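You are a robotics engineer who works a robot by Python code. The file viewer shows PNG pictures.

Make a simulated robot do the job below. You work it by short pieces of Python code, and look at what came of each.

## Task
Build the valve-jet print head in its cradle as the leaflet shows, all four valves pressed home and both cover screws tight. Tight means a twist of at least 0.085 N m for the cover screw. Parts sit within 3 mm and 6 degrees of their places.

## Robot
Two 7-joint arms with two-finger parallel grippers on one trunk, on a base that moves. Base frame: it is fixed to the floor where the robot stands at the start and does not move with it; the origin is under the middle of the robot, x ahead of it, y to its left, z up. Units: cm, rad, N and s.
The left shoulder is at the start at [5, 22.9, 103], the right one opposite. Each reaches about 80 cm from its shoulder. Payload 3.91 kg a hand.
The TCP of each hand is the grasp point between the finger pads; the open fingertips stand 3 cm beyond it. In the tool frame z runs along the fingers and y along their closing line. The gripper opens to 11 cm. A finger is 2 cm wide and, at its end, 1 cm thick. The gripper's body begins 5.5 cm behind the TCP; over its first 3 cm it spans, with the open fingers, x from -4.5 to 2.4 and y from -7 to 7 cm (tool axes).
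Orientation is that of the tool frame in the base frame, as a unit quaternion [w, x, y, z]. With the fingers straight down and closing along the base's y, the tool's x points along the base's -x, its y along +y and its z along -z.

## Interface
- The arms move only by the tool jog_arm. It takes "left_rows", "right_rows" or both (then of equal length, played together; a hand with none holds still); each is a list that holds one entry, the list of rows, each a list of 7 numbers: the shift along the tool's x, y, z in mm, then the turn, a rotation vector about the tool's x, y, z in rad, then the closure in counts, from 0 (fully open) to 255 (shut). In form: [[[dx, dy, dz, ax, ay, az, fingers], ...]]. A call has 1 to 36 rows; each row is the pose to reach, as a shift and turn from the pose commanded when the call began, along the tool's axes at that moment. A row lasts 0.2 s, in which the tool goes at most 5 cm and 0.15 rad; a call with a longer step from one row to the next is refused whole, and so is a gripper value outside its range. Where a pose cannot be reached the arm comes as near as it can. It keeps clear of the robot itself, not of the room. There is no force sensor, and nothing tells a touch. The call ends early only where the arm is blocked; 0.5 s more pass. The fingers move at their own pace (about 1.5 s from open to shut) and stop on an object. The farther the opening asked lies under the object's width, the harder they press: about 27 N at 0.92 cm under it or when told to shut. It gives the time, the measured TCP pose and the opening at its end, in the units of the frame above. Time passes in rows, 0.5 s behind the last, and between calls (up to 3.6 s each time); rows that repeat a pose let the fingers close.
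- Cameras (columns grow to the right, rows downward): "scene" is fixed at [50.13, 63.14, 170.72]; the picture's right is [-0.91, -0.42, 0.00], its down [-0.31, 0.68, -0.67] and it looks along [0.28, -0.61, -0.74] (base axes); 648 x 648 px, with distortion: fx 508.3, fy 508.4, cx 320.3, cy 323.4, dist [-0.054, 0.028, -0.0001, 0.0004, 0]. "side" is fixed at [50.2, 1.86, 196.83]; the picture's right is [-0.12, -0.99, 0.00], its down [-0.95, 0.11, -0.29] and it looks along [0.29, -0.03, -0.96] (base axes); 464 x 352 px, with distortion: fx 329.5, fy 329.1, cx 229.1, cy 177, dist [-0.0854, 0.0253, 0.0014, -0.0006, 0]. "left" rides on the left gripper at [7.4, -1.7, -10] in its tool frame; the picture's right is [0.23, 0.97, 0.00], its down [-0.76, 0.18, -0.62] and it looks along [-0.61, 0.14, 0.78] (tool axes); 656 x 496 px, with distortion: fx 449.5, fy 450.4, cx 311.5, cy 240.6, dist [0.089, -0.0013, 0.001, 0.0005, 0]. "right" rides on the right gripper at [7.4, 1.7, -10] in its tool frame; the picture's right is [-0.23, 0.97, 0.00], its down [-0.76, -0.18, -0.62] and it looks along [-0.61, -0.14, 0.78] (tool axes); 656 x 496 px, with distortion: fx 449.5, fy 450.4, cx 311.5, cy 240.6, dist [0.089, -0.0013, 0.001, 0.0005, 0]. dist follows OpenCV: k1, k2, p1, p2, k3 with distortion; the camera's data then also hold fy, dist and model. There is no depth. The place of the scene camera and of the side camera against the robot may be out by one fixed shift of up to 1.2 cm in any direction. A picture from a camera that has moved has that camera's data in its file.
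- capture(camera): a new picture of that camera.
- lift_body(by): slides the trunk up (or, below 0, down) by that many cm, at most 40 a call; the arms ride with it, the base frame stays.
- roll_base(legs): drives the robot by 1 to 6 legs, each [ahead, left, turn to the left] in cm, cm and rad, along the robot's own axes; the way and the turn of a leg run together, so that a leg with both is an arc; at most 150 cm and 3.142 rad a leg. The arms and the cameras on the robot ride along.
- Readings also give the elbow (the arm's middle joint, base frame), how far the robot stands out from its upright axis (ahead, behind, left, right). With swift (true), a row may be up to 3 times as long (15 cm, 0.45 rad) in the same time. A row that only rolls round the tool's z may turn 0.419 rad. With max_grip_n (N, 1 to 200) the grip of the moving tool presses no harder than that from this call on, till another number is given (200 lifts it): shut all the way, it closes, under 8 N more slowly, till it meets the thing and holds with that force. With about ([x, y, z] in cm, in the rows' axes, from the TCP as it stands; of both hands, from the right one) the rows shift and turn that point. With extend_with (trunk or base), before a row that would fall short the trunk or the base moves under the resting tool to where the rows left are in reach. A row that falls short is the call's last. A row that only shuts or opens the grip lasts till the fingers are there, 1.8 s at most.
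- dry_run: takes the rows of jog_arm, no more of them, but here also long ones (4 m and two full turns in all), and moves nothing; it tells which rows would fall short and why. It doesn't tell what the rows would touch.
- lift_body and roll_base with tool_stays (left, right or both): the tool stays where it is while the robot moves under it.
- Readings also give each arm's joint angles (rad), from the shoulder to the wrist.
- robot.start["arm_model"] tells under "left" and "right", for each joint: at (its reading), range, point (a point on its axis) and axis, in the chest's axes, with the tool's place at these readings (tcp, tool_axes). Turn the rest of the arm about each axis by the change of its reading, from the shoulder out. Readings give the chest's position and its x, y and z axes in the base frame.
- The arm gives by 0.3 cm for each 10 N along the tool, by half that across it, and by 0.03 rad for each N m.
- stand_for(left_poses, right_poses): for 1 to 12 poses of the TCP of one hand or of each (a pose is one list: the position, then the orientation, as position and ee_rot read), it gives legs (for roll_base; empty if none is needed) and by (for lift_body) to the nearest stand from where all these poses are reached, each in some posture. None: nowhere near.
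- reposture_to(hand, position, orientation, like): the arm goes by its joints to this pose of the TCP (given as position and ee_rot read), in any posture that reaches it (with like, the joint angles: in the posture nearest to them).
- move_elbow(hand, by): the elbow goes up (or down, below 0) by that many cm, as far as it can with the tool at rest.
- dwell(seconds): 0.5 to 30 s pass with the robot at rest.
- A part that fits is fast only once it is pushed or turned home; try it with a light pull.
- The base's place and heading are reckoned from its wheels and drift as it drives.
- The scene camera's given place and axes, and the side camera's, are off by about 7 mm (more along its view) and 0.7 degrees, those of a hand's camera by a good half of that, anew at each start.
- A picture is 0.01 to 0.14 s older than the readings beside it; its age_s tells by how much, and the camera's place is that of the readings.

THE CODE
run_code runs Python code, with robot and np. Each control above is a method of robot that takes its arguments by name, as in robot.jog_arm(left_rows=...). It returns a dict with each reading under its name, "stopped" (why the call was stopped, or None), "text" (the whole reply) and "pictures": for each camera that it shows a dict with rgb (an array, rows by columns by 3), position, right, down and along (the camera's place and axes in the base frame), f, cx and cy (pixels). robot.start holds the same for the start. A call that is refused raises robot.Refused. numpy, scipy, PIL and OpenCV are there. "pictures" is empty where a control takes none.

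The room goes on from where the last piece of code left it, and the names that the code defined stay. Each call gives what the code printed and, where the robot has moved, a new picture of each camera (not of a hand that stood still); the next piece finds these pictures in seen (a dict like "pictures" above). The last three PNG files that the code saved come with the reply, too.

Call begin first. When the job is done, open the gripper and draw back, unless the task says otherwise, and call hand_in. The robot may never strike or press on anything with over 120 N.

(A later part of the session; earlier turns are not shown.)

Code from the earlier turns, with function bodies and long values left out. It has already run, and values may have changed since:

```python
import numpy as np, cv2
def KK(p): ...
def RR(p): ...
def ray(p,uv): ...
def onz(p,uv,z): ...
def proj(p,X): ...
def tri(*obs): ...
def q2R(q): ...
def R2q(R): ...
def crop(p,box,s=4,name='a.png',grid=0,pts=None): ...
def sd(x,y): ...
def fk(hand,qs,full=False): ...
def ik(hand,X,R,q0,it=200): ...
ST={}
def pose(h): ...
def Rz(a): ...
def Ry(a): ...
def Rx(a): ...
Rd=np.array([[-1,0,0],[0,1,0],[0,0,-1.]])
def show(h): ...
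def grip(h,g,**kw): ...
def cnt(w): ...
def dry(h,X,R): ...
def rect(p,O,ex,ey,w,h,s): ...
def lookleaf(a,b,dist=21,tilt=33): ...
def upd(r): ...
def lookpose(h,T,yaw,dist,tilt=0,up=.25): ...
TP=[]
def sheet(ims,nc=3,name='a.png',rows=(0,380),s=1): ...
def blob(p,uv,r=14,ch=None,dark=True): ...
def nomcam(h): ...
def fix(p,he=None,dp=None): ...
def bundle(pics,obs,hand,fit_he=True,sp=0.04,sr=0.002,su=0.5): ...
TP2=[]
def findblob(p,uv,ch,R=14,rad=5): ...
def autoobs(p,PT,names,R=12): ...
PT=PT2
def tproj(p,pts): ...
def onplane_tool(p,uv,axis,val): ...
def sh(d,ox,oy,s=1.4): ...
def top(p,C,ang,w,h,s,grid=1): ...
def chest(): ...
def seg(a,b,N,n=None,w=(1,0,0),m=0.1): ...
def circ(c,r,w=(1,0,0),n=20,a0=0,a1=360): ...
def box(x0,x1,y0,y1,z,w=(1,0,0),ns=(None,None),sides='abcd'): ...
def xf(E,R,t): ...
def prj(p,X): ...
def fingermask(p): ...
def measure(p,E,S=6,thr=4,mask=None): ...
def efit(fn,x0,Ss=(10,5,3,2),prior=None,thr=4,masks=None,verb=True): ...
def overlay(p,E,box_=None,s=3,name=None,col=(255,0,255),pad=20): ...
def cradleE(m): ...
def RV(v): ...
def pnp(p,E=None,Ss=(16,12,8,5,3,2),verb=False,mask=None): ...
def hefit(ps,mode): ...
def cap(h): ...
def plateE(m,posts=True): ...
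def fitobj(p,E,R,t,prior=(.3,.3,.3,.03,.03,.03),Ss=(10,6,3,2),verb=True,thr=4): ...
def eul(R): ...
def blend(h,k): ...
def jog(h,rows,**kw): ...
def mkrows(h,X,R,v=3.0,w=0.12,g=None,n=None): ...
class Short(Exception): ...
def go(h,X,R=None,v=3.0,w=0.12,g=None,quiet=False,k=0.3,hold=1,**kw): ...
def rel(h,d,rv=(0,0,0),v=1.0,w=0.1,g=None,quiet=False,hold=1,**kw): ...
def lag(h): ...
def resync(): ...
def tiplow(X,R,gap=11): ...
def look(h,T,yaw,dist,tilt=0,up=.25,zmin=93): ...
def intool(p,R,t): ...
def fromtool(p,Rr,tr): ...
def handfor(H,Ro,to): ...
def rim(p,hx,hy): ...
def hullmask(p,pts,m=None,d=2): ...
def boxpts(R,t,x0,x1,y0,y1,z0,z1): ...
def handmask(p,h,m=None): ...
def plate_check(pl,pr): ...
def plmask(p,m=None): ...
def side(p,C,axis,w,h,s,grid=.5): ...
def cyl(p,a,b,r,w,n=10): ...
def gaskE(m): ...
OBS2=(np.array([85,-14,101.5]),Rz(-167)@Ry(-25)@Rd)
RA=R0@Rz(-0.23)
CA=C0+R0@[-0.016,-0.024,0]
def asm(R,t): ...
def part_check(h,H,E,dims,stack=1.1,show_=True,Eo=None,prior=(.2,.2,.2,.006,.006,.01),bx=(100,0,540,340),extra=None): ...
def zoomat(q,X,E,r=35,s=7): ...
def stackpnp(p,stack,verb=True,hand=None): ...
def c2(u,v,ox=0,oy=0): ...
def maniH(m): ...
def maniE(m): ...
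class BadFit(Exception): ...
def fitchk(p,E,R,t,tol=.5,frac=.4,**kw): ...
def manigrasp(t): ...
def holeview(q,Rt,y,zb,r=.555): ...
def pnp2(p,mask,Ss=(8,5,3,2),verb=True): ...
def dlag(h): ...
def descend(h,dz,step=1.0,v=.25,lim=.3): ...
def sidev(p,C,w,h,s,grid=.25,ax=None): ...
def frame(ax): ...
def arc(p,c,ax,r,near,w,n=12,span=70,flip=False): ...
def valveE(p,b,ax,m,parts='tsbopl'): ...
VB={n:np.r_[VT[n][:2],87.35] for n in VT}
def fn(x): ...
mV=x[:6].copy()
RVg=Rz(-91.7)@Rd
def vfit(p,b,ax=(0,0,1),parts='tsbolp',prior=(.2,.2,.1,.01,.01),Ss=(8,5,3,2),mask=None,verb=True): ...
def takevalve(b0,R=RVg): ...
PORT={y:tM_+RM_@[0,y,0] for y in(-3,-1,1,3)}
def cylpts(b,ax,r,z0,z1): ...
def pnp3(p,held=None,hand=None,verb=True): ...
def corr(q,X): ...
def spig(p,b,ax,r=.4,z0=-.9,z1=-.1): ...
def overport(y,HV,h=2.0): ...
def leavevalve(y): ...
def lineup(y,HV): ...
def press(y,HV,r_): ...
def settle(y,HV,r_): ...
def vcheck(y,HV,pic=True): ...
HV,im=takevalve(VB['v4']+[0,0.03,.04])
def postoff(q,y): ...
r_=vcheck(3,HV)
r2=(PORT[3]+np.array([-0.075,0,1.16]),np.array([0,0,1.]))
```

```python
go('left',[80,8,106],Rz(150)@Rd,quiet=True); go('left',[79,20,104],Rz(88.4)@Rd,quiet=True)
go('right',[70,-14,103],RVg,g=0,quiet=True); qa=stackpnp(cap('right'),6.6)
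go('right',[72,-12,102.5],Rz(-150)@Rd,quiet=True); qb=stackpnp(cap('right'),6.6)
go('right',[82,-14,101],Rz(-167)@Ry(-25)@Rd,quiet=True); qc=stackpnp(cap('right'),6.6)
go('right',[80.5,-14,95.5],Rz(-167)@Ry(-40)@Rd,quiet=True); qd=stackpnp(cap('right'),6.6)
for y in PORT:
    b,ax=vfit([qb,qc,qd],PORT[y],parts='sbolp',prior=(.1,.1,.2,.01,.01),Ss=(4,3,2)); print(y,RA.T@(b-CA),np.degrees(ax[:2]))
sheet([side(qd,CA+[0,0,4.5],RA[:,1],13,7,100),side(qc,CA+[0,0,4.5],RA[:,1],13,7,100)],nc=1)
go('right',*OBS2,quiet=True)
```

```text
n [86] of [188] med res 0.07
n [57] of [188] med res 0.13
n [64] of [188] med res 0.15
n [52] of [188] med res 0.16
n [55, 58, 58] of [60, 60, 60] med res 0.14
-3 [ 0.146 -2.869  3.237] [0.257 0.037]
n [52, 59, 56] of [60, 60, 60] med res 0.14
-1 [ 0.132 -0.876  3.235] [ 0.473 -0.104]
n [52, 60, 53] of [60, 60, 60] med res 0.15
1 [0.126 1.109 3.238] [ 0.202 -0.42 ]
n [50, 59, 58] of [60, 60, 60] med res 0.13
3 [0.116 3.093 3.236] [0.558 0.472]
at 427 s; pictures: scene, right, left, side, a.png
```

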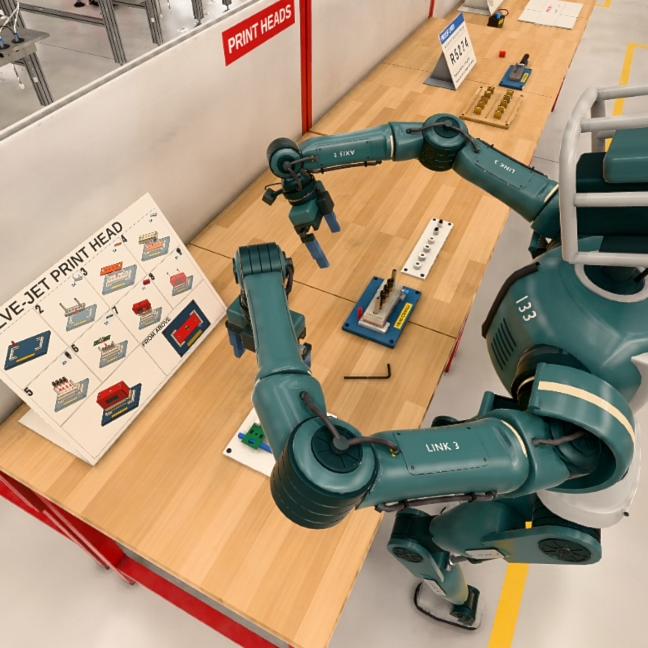

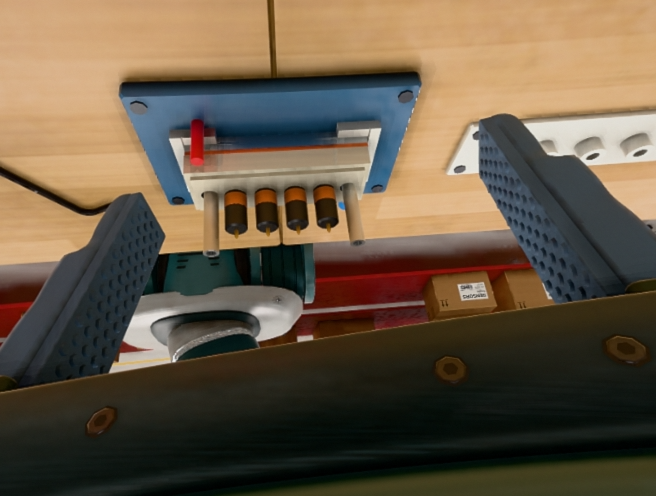

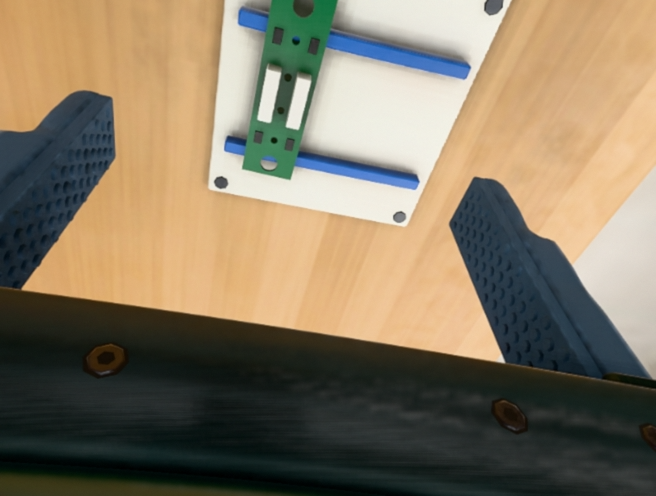

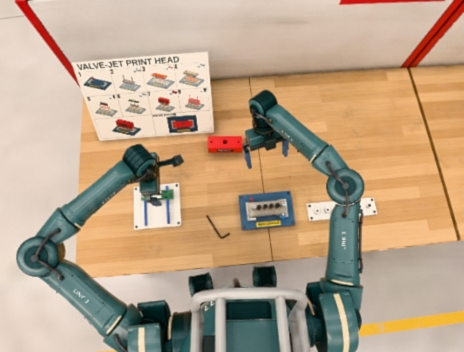

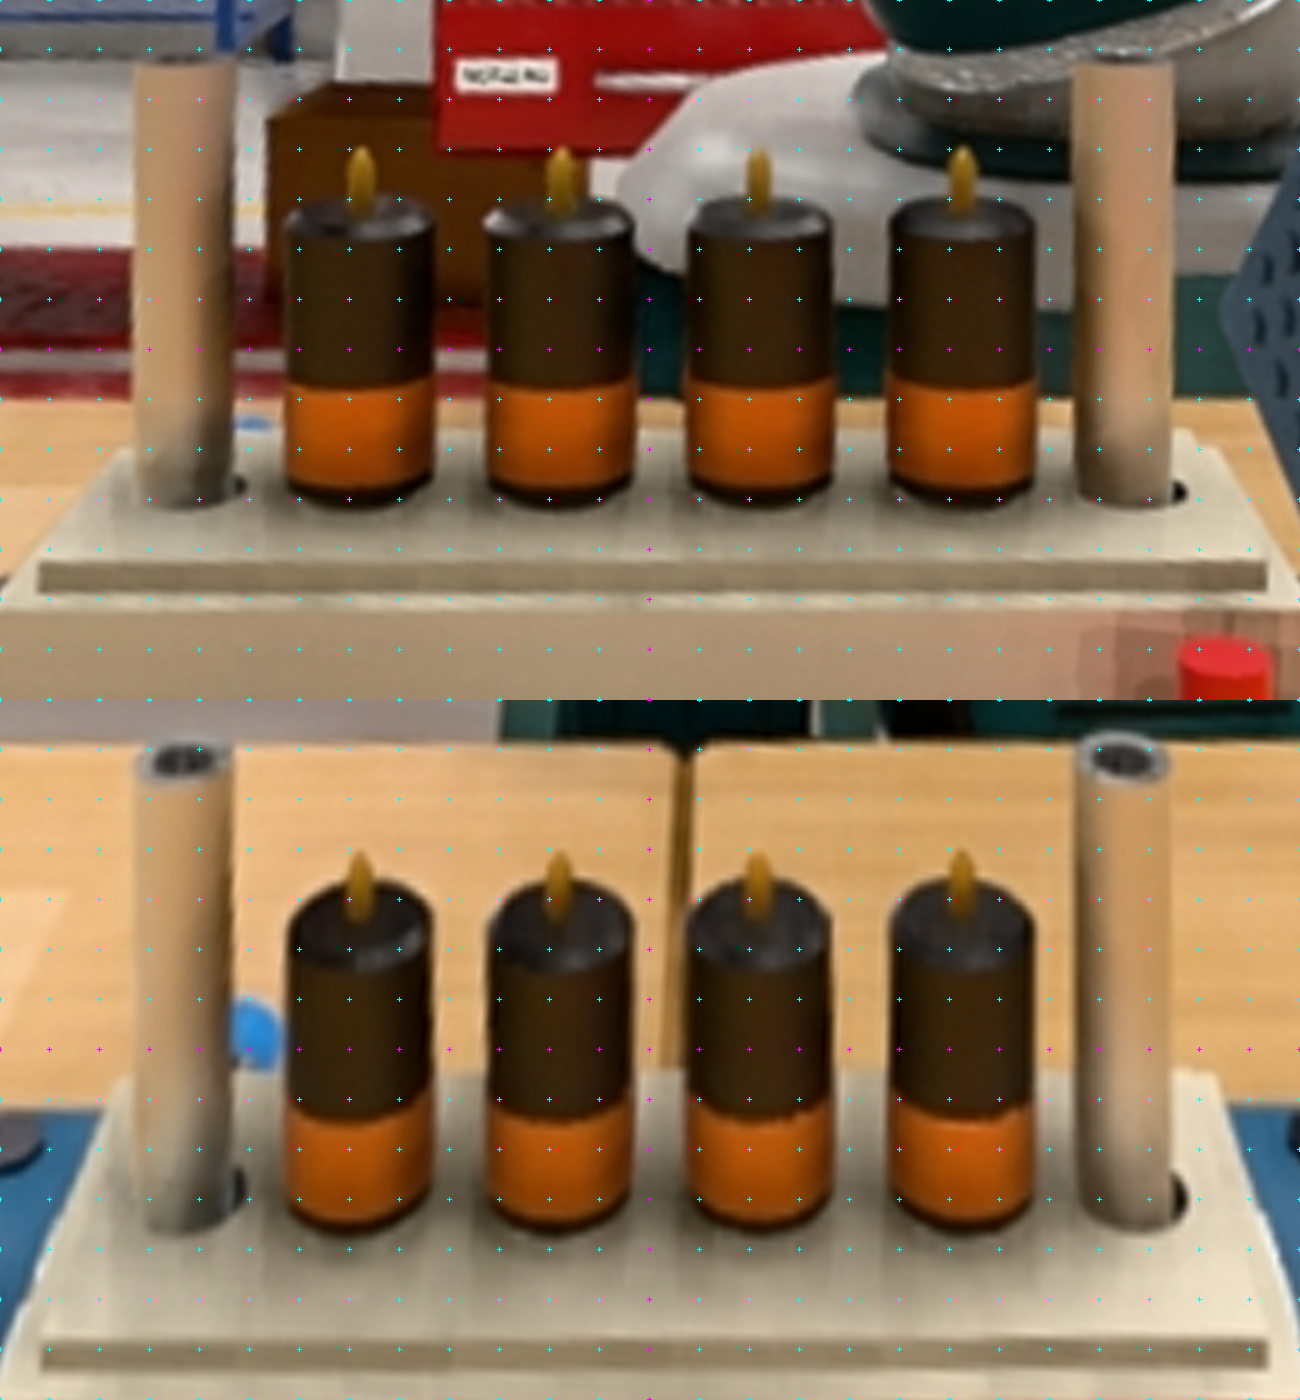

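```python
def postE(q,R,t,z=7.41):
    o=[]
    for y in(-4.7,4.7):
        o.append(xf(circ((0,y,z),.295,(-.3,-.3,-.3),20),R,t))
    return np.vstack(o)
def ringpts(q):
    return [proj(q,CA+RA@[0.07,y,7.41]) for y in(-4.7,4.7)]
sheet([zoomat(q,CA+RA@[0,y,7.41],xf(circ((0.08,y+.04,7.41),.485,n=24),RA,CA),r=20,s=8) for y in(-4.7,4.7) for q in(qa,qb,qc)],nc=6,name='b.png')
def pcbE(m):
    hx,hy,R,r=m; w=(-.6,0,-.2)
    o=[box(-hx,hx,-hy,hy,0,w,(8,30))]
    for y in(-3,3): o.append(circ((0,y,0),r,(0,-1,.3),10))
    for y in(-4.7,4.7): o.append(circ((0,y,0),R,(1,-1,.5),20))
    return np.vstack(o)
Bc=(PT['p1']+PT['p4'])/2; v=PT['p4']-PT['p1']; aB=np.degrees(np.arctan2(v[1],v[0]))-90; print(Bc,aB)
go('left',Bc+[0,-2.5,9],Rz(90+aB)@Rd,g=cnt(5),quiet=True); pb=cap('left')
fps=[fix(p) for p in (TP[0],TP[1],TP2[5],TP2[7],TP2[9])]+[pb]
def fn(x):
    E=pcbE(x[:4]); return [(fp,xf(E,Rz(aB+x[4])@RV(x[8+6*i:11+6*i]),Bc+x[5+6*i:8+6*i])) for i,fp in enumerate(fps)]
x=efit(fn,np.r_[1.45,5.6,.55,.22,np.zeros(37)],Ss=(8,5,3,2),prior=[.3]*4+[1]+[.1,.1,.1,.003,.003,.003]*6); print(x[:5],x[5:].reshape(6,6)[:,:3]); mB=x[:4].copy()
overlay(*fn(x)[5],(150,0,470,300),3,'a.png')
```

```text
[79.638 22.888 87.743] -3.247072478885599
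n [125, 120, 119, 128, 121, 129] of [136, 136, 136, 136, 136, 136] med res 0.16
[1.648 5.552 0.54  0.203 0.046] [[-0.15   0.045 -0.064]
 [ 0.003  0.025  0.016]
 [ 0.002  0.041  0.039]
 [ 0.041 -0.008 -0.01 ]
 [-0.005  0.044  0.002]
 [-0.071  0.021 -0.06 ]]
at 428 s; pictures: scene, left, side, b.png, a.png
```

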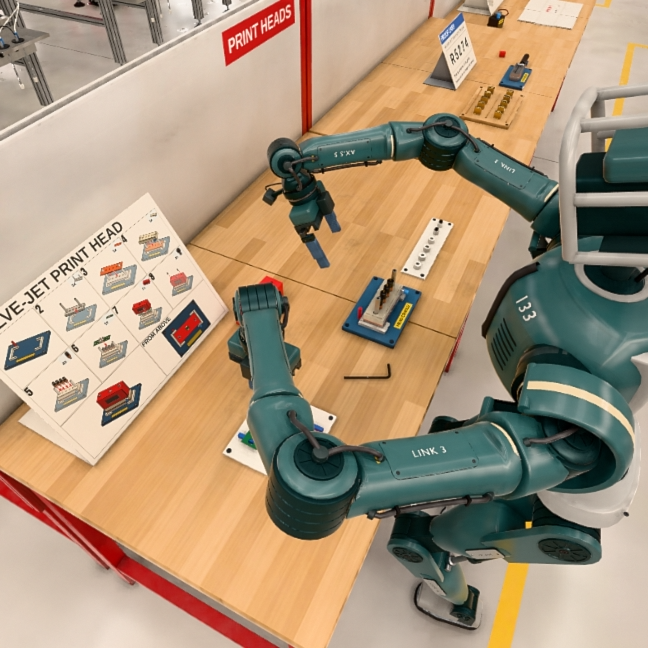

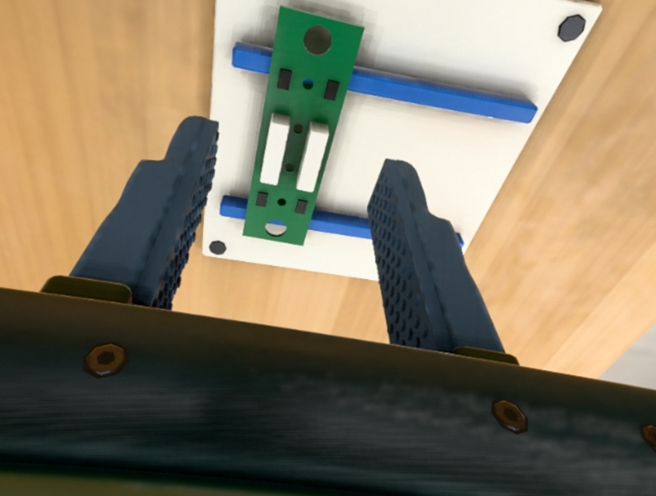

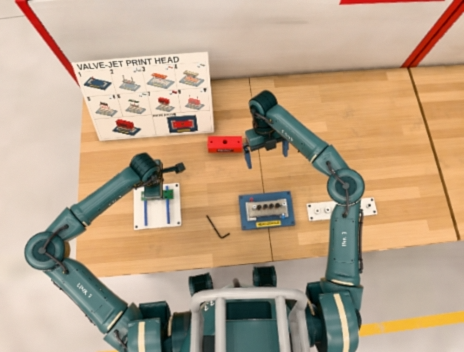

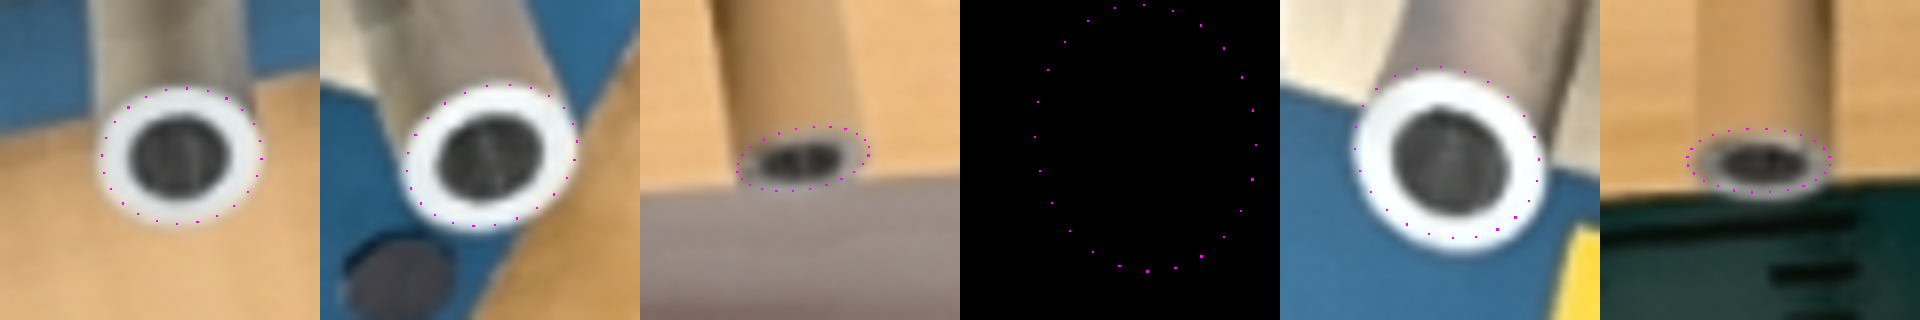

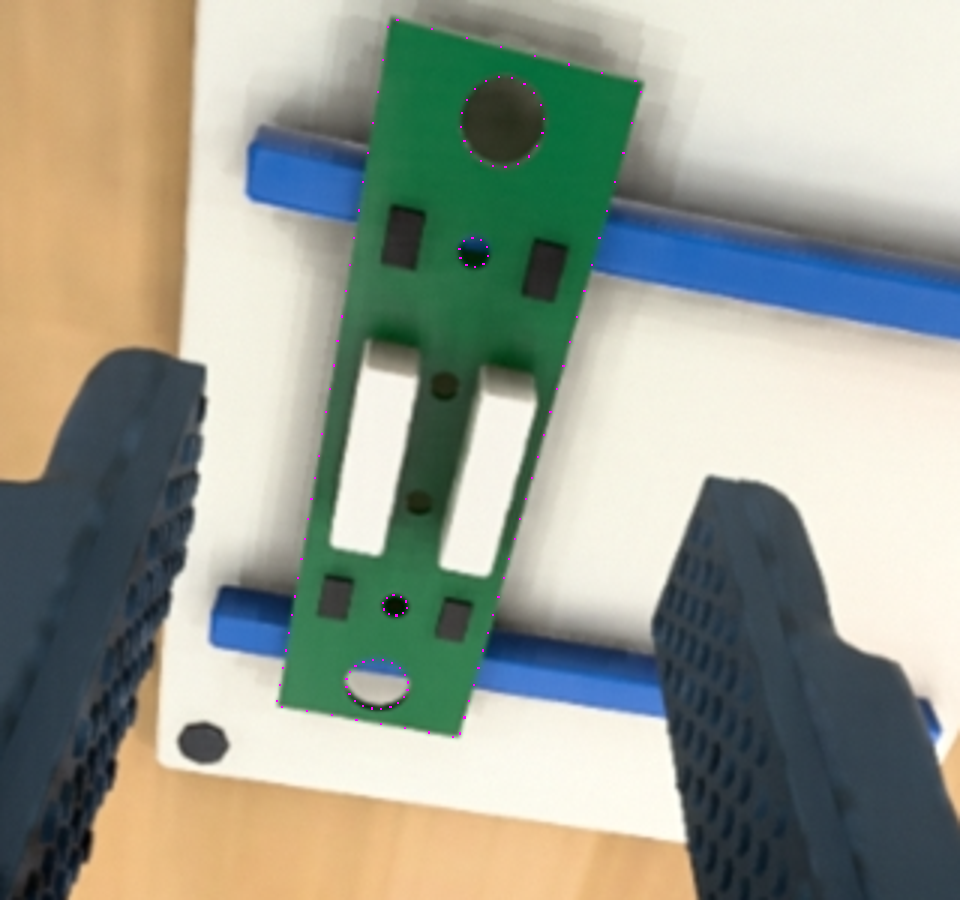

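```python
CA=CA+RA@[0.065,0.04,0]
EB=pcbE(mB); aB+=x[4]; Bc=Bc+[-.03,.02,0]; Rg=Rz(90+aB)@Rd
go('left',Bc+Rz(aB)@[0,-.4,4.5],Rg,g=cnt(4.8),v=1.5,quiet=True); p=cap('left'); R,t=fitchk(p,EB,Rz(aB),Bc,tol=.35,prior=(.2,.2,.1,.005,.005,.02)); print(t,eul(R))
go('left',t+Rz(aB)@[0,-.4,2.25],Rg,v=.7,k=0,quiet=True); p=cap('left'); R,t=fitchk(p,EB,R,t,tol=.3,prior=(.2,.2,.1,.005,.005,.02)); H=intool(p,R,t); print(H[1])
if abs(H[1][1]-.055)>.06: rel('left',p['tcp'][1]@[0,H[1][1]-.055,0])
grip('left',255,max_grip_n=12)
rel('left',[0,0,3],v=.6)
p=cap('left'); R,t=fitchk(p,EB,*fromtool(p,*H),prior=(.1,.1,.1,.01,.01,.02)); HB=intool(p,R,t); print(eul(R),HB[1],eul(HB[0]@(Rz(90)@Rd)))
overlay(p,xf(EB,R,t),(150,0,470,340),3,'a.png')
```

```text
n [109] of [136] med res 0.11
[79.65  22.956 87.764] [-0.268 -0.006 -3.268]
n [108] of [136] med res 0.12
[-0.401  0.067  2.289]
left gap 3.27
left at [79.55 22.5  93.12] meas-cmd [-0.078 -0.057  0.106] [ 0.17  0.16 -0.04] gap 3.27
n [91] of [136] med res 0.13
[-0.323 -0.049 -3.244] [-0.414  0.055  2.29 ] [0.203 0.32  0.086]
at 434 s; pictures: scene, left, side, a.png
```

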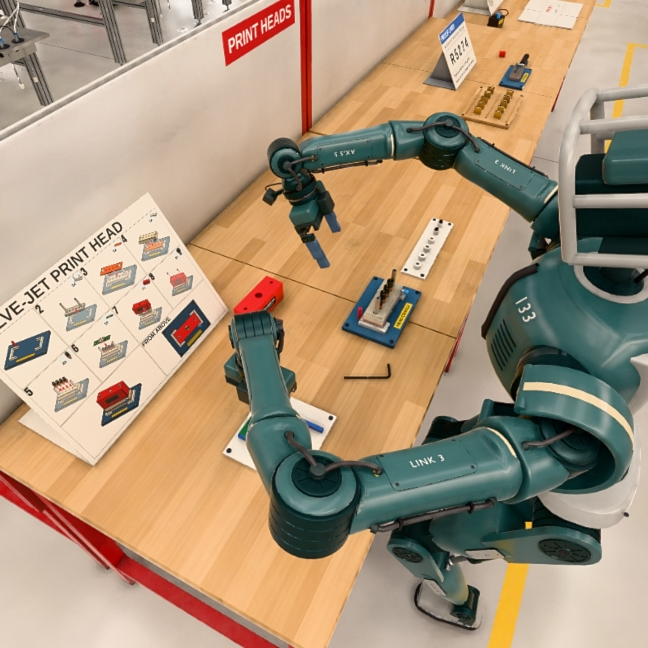

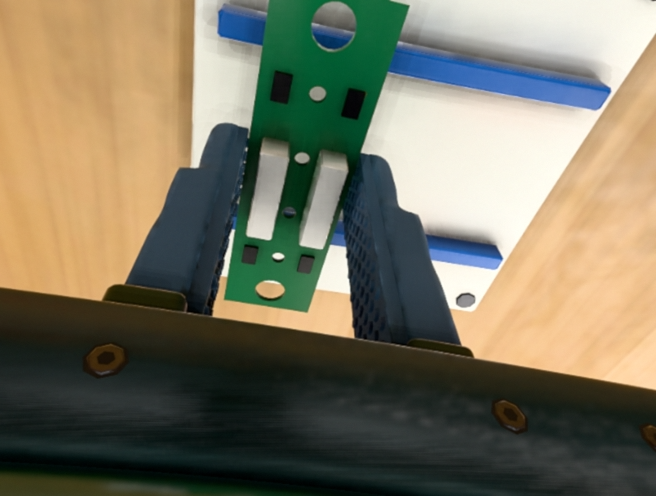

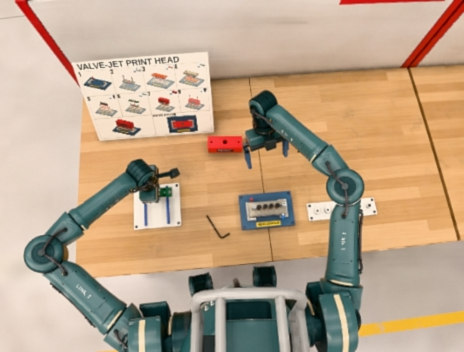

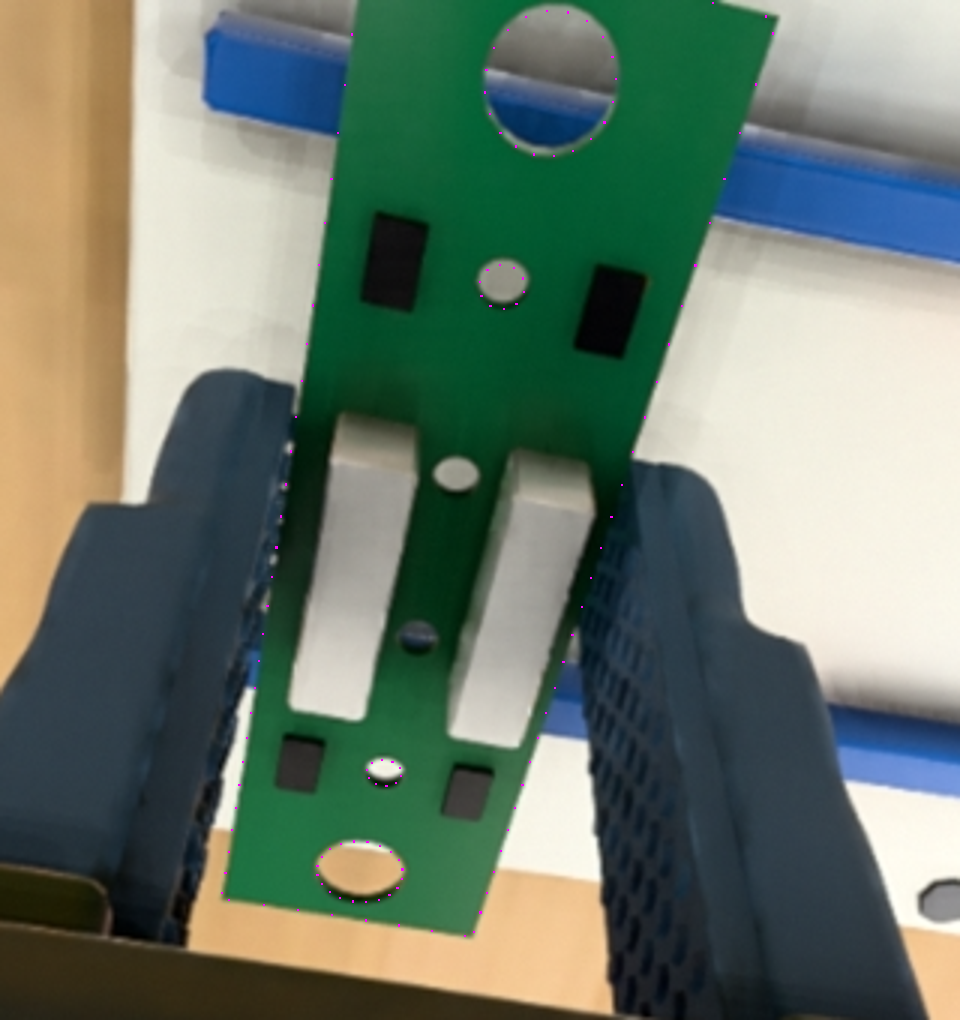

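```python
EBo=EB.copy(); k=(EBo[:,6]>.99)&(np.abs(EBo[:,0]-mB[0])<1e-6); EBo[k,2]=-.16; EBo=EBo[~((EBo[:,6]<-.99)&(np.abs(EBo[:,1])<2.2))]
go('left',[78,21,101],v=2,quiet=True)
Xp,Rp=handfor(HB,RA,CA+[0,0,8.15])
go('left',Xp+[0,0,2.5],Rp,quiet=True); go('left',Xp,Rp,v=1)
def pcbcheck():
    qs,a,b=part_check('left',HB,EB,(-1.7,1.7,-5.6,5.6,-.2,.9),stack=3.2,Eo=EBo,show_=False)
    sheet([holeview(qs[0],a,-4.7,.16,.54).resize((490,490)),holeview(qs[0],a,4.7,.16,.54).resize((490,490))]+[zoomat(qs[1],CA+RA@[0,y,7.5],xf(circ((0,y,7.41),.485,n=24),RA,CA)) for y in(-4.7,4.7)],nc=4)
    return qs,a,b
qs,a,b=pcbcheck()
```

```text
left [ 70.33 -13.87  97.88] rot [ 0.249 -0.402 88.378] gap 3.27 q [ 1.911 -0.19  -1.792  1.382 -1.176  1.372 -0.112] el [66.08, 15.29, 122.46]
n [22] of [188] med res 0.04
n [74] of [188] med res 0.19
dx [0. 0. 0.] [ 0.027 -0.046 -0.176]
by hand cam [-0.078 -0.003  8.192] [0.006 0.02  0.087]
n [102] of [124] med res 0.48
by observer [-0.287 -0.051  8.066] [-0.043 -0.058 -0.18 ]
at 439 s; pictures: scene, left, side, a.png
```

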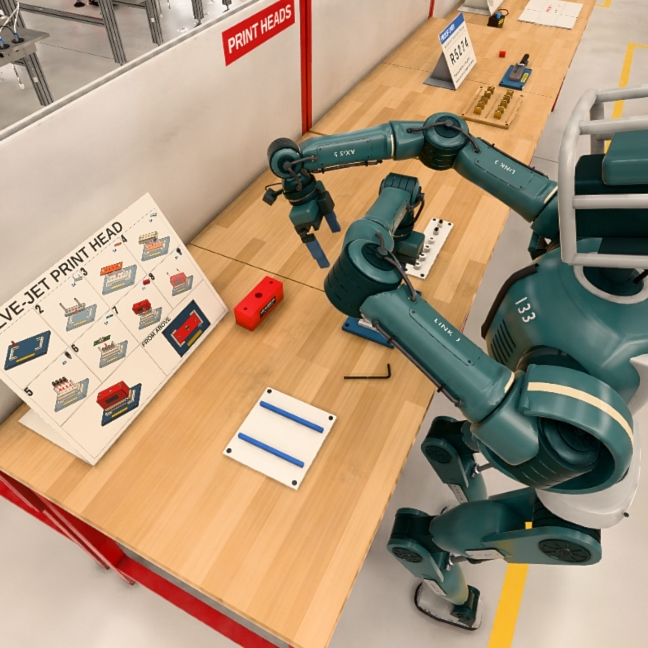

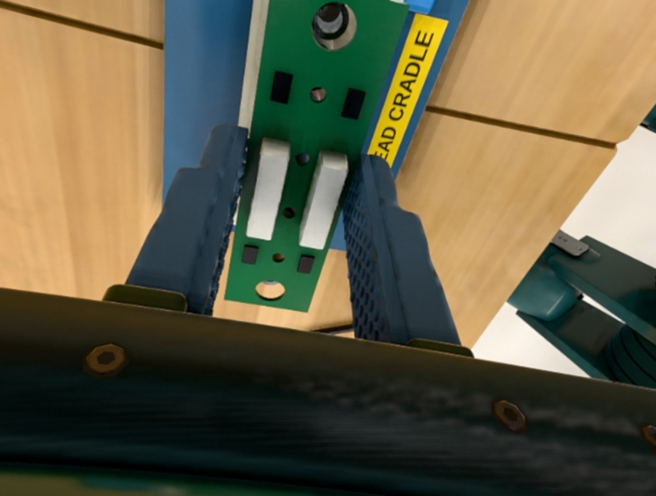

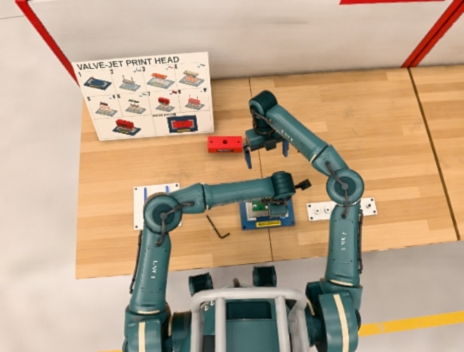

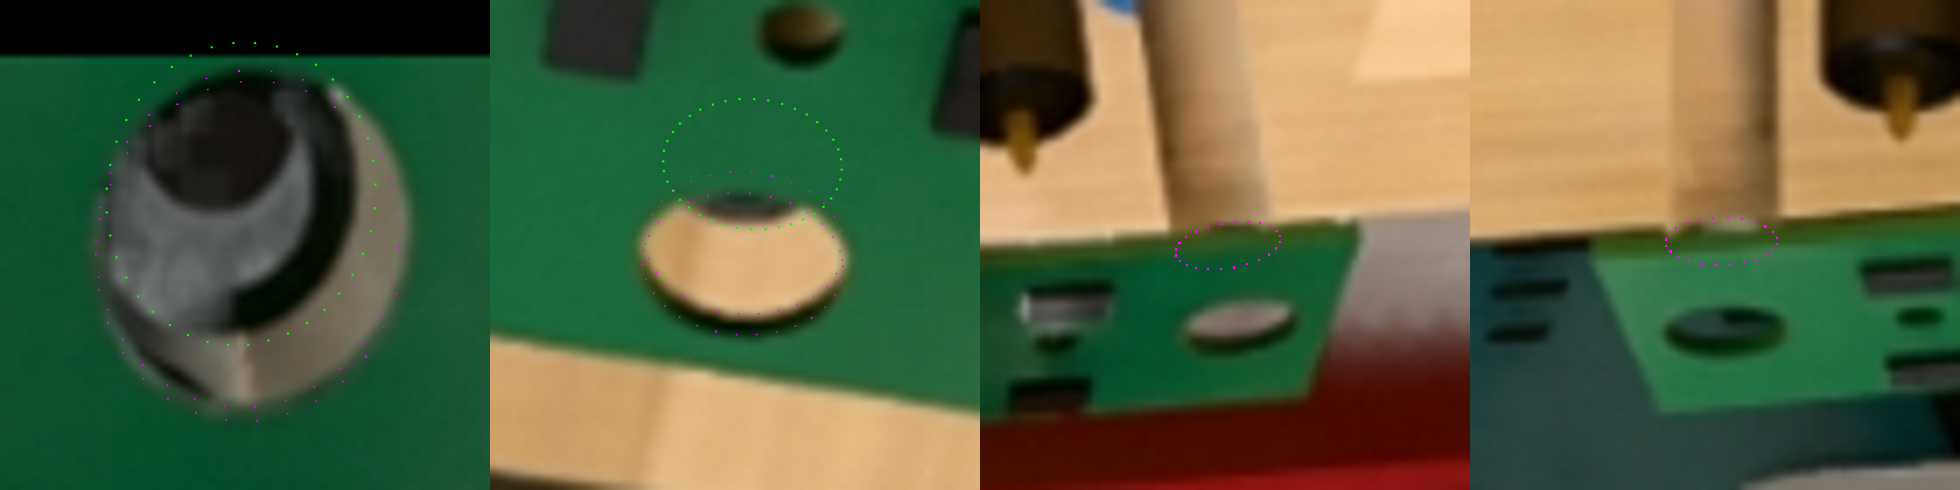

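```python
rel('left',[0.065,0.015,-0.42],v=.2)
qs,a,b=pcbcheck()
```

```text
left at [ 70.41 -13.76  97.49] meas-cmd [-0.025  0.082  0.081] [0.06 0.03 0.15] gap 3.27
n [24] of [188] med res 0.09
n [75] of [188] med res 0.18
dx [0. 0. 0.] [ 0.025 -0.043 -0.179]
by hand cam [-0.025  0.074  7.802] [-0.014 -0.032  0.166]
n [99] of [124] med res 0.36
by observer [-0.243 -0.007  7.702] [-0.057 -0.493  0.41 ]
at 440 s; pictures: scene, left, side, a.png
```

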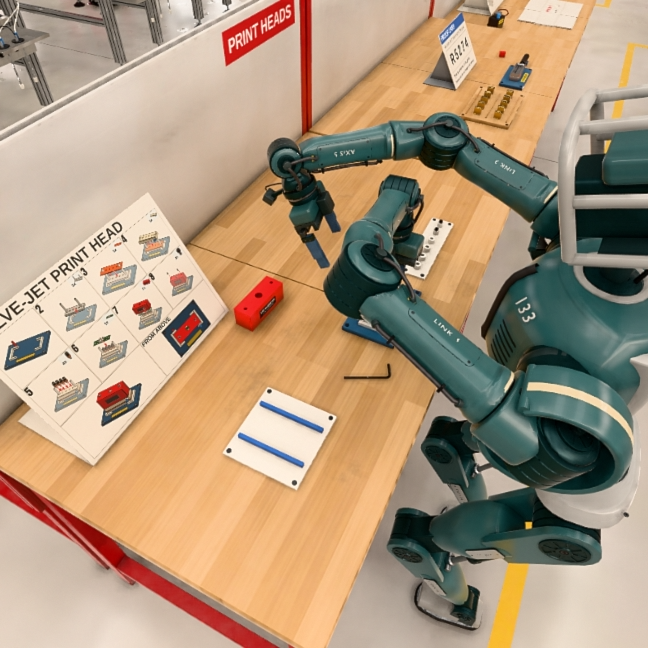

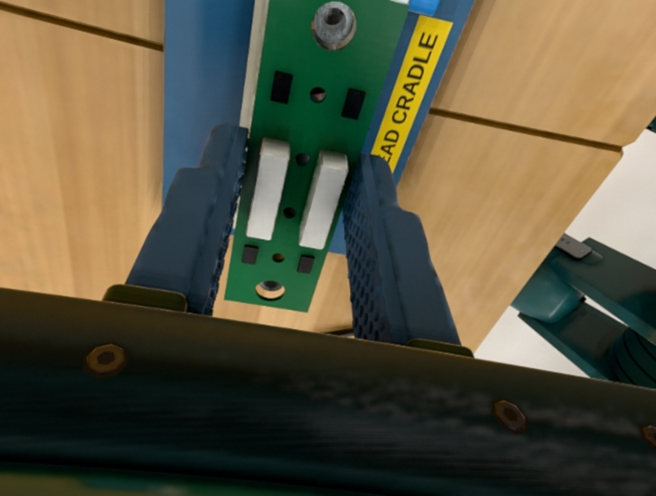

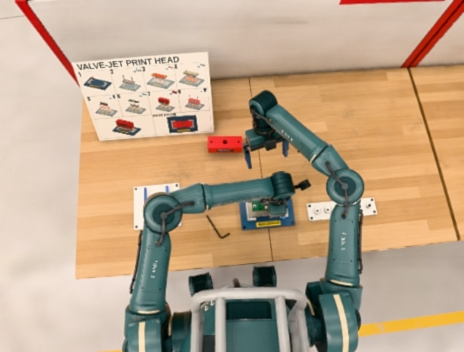

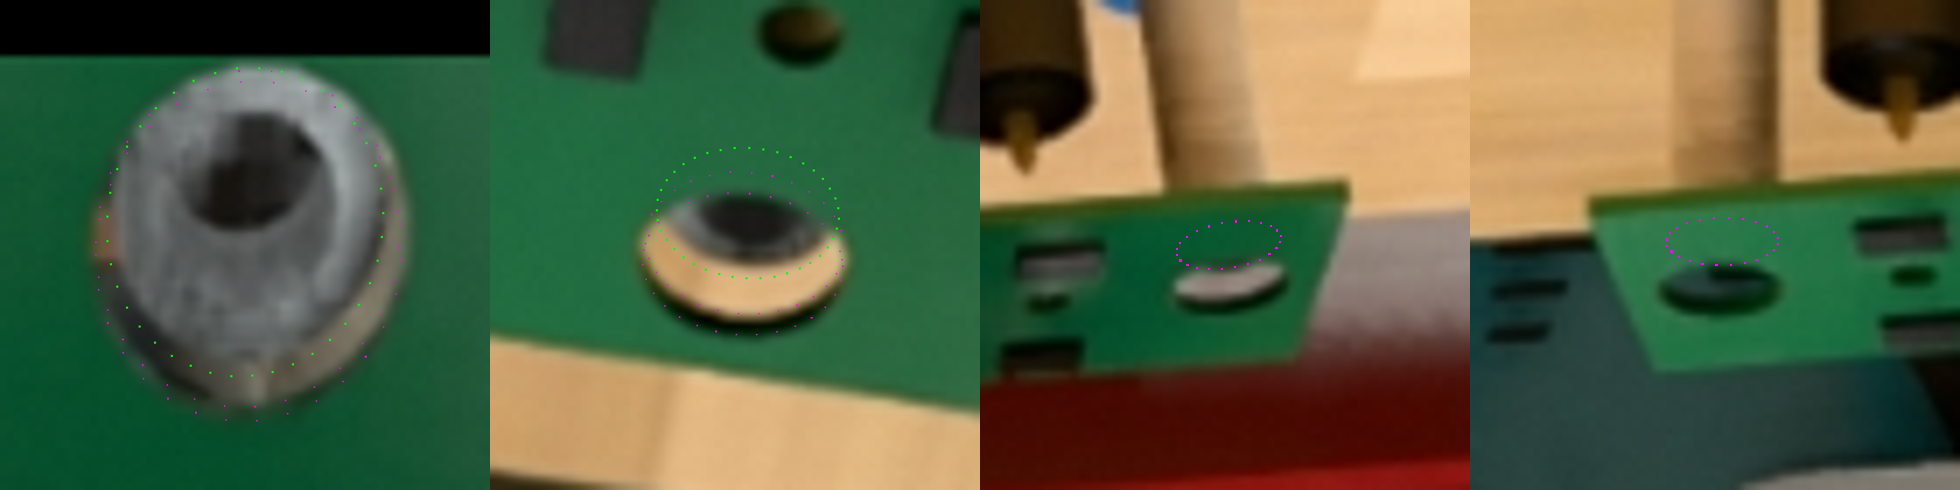

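```python
rel('left',[-0.01,-0.04,0],quiet=True)
rel('left',[0,0,-0.7],v=.1)
qs,a,b=pcbcheck()
```

```text
left at [ 70.42 -13.71  96.86] meas-cmd [-0.005  0.172  0.151] [-0.1   0.03  0.15] gap 3.27
n [41] of [188] med res 0.06
n [76] of [188] med res 0.15
dx [-0.004  0.061 -0.025] [ 0.032 -0.042 -0.179]
by hand cam [0.054 0.044 7.187] [-0.127  0.027  0.212]
n [75] of [124] med res 0.19
by observer [-0.068 -0.017  7.152] [0.114 0.357 0.333]
at 442 s; pictures: scene, left, side, a.png
```

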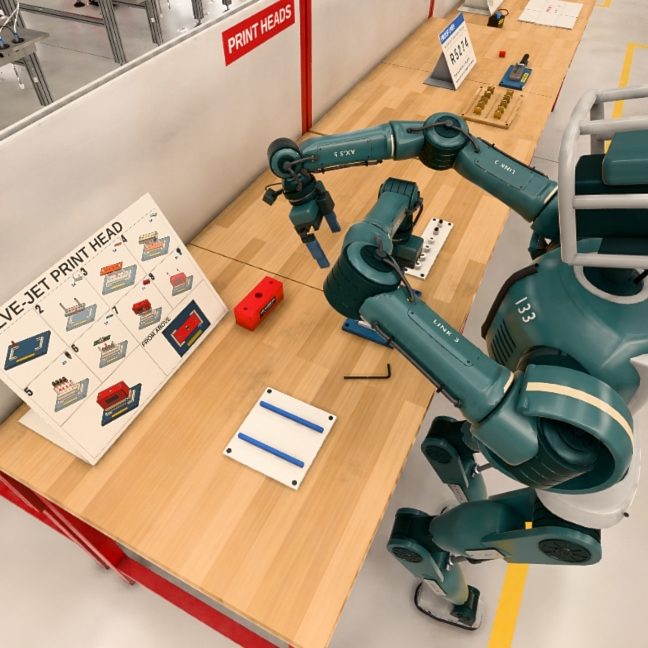

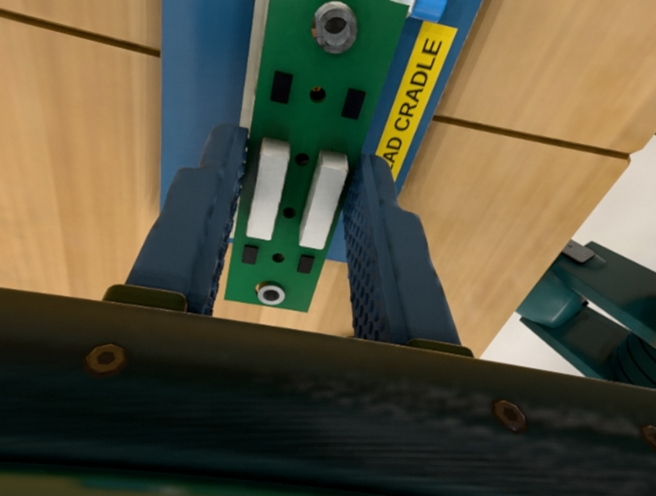

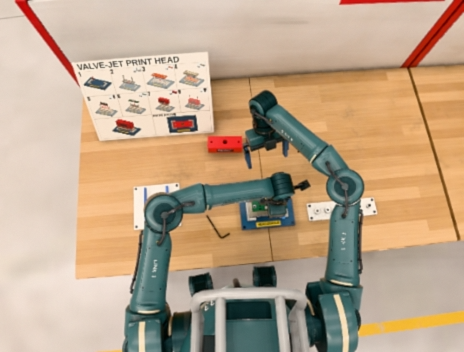

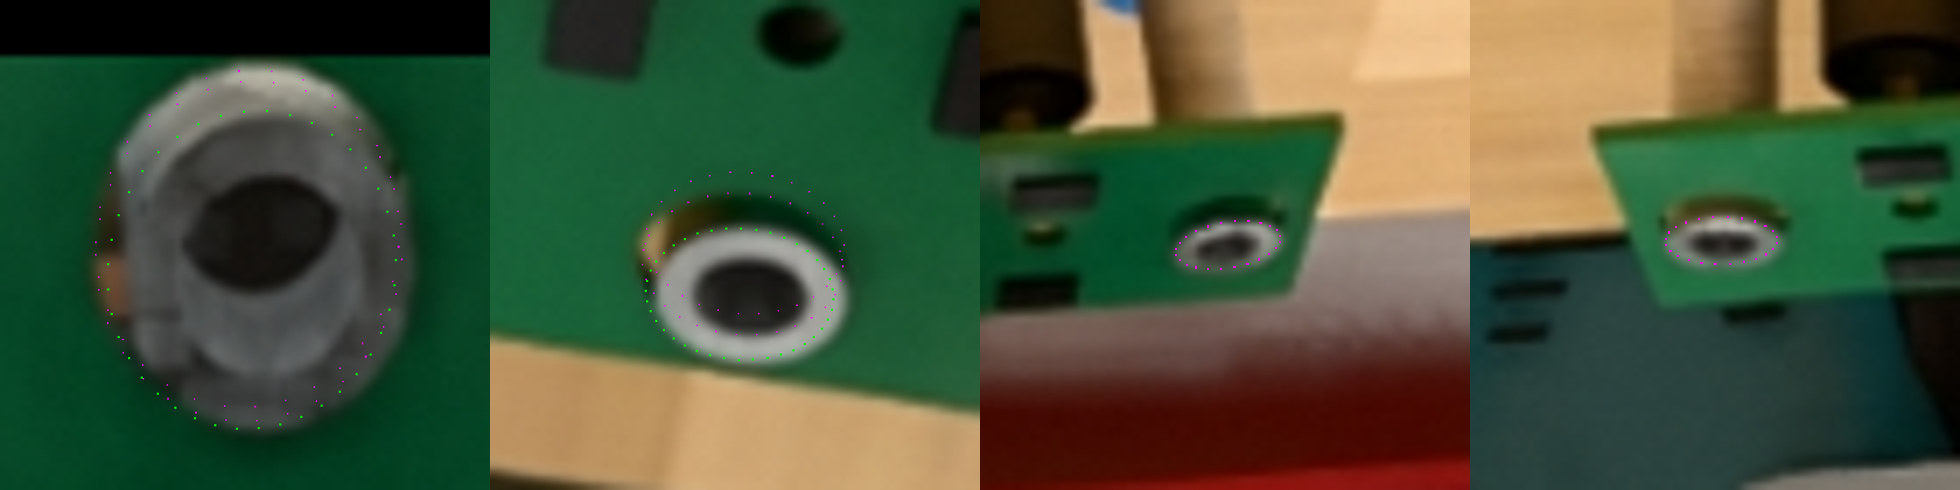

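```python
rel('left',[0,0.045,-0.2],v=.1,quiet=True)
rel('left',[0,0,-0.6],v=.1)
qs,a,b=part_check('left',HB,EB,(-1.7,1.7,-5.6,5.6,-.2,.9),stack=3.2,Eo=EBo,show_=False)
sheet([crop(qs[0],(230,0,400,320),3,None),crop(qs[1],(190,130,390,290),6,None)][:1],nc=1,name='b.png'); crop(qs[1],(190,150,390,290),6,'a.png')
```

```text
left at [ 70.46 -13.86  96.  ] meas-cmd [ 0.035 -0.023  0.091] [-0.1   0.03  0.15] gap 3.27
n [40] of [188] med res 0.06
n [75] of [188] med res 0.20
dx [ 0.07  -0.046 -0.063] [ 0.021 -0.047 -0.178]
by hand cam [0.003 0.122 6.403] [-0.159 -0.006  0.238]
n [93] of [124] med res 0.23
by observer [-0.096  0.072  6.332] [0.005 0.432 0.442]
at 444 s; pictures: scene, left, side, b.png, a.png
```

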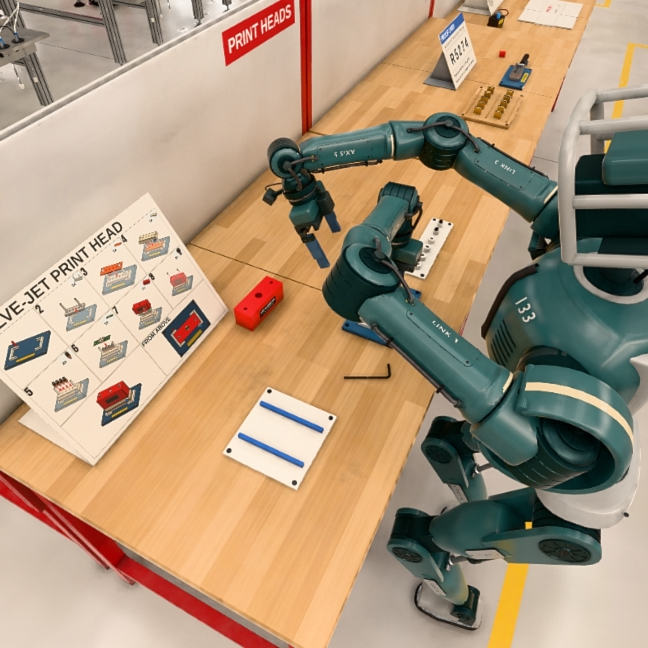

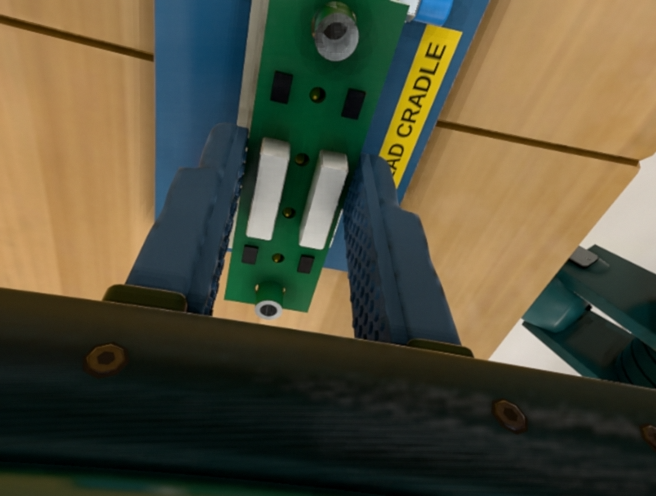

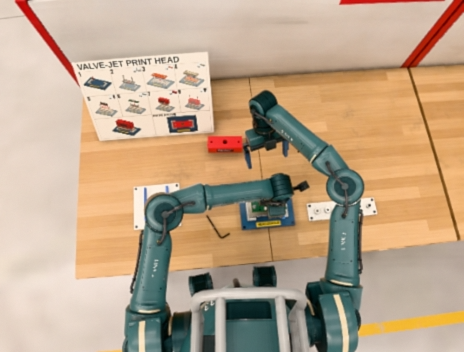

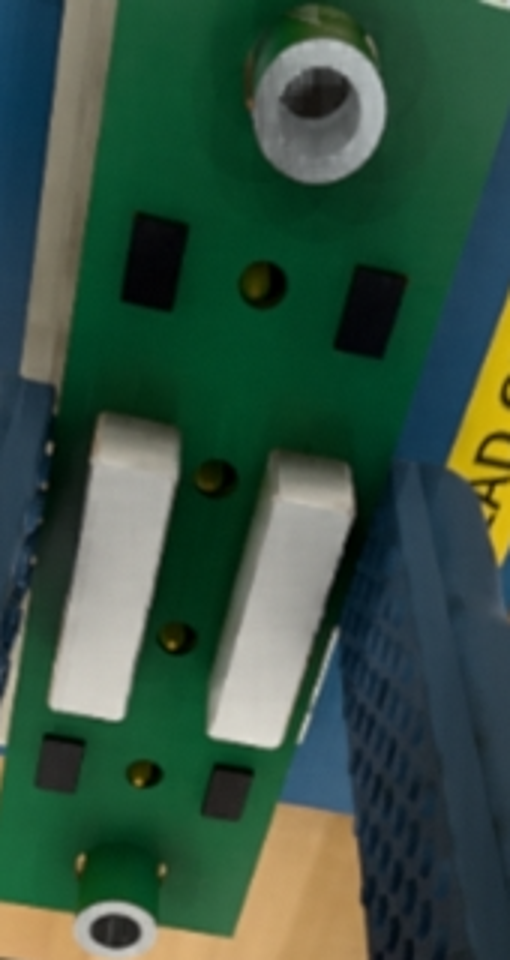

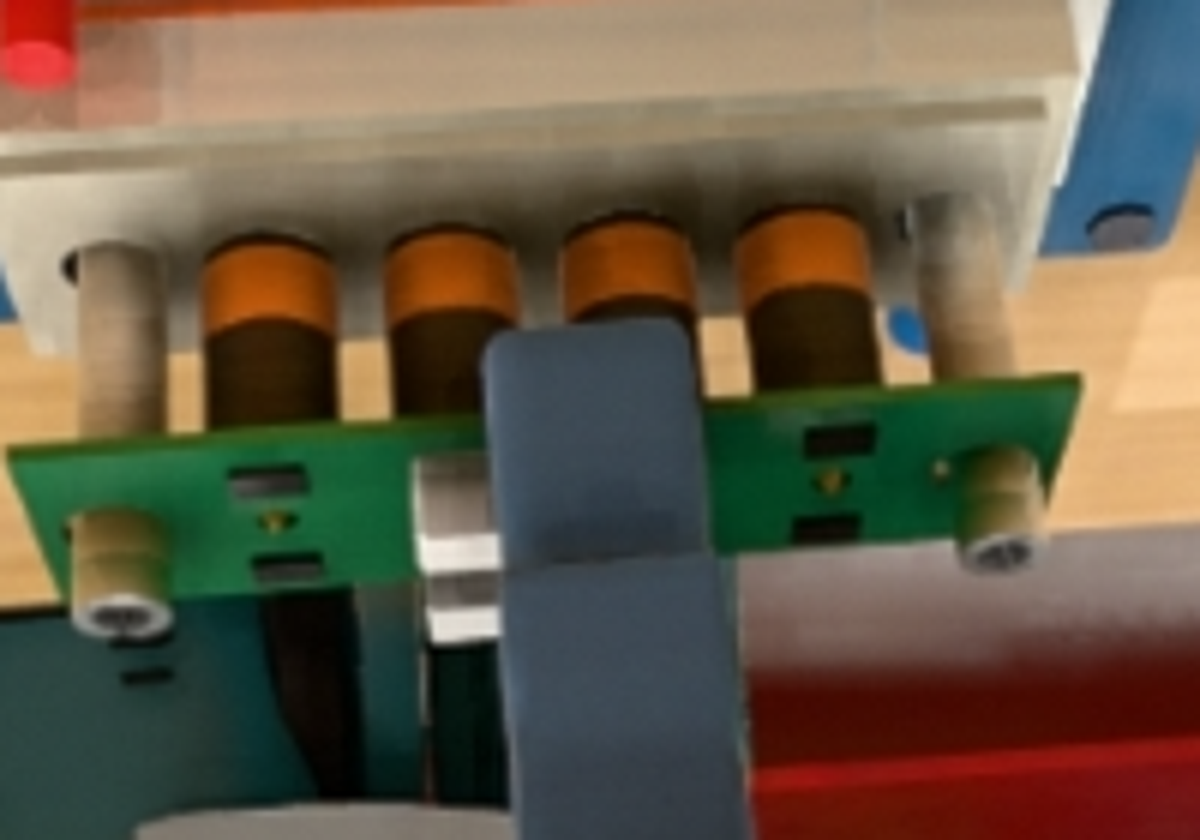

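```python
rel('left',[0.015,0,-0.38],v=.1)
qs,a,b=part_check('left',HB,EB,(-1.7,1.7,-5.6,5.6,-.2,.9),stack=3.2,Eo=EBo,show_=False)
grip('left',cnt(4.8))
rel('left',[0,0,7],v=1.5,quiet=True)
go('left',[75,10,105],Rz(88)@Rd,g=0,quiet=True)
go('right',[80.5,-14,95.5],Rz(-167)@Ry(-40)@Rd,quiet=True); qd=stackpnp(cap('right'),6.6)
side(qd,CA+[0,0,4.5],RA[:,1],13,7,100).save('a.png')
go('right',[82,-22,104],Rz(-150)@Rd,quiet=True)
```

```text
left at [ 70.4  -13.75  95.72] meas-cmd [-0.04   0.087  0.191] [-0.1   0.03 -0.01] gap 3.27
n [39] of [188] med res 0.05
n [72] of [188] med res 0.17
dx [0. 0. 0.] [ 0.034 -0.059 -0.187]
by hand cam [-0.033  0.098  6.076] [-0.256  0.01   0.03 ]
n [99] of [124] med res 0.23
by observer [-0.121  0.051  6.066] [-0.105  0.355  0.385]
left gap 4.79
n [49] of [188] med res 0.14
at 453 s; pictures: scene, right, left, side, a.png
```

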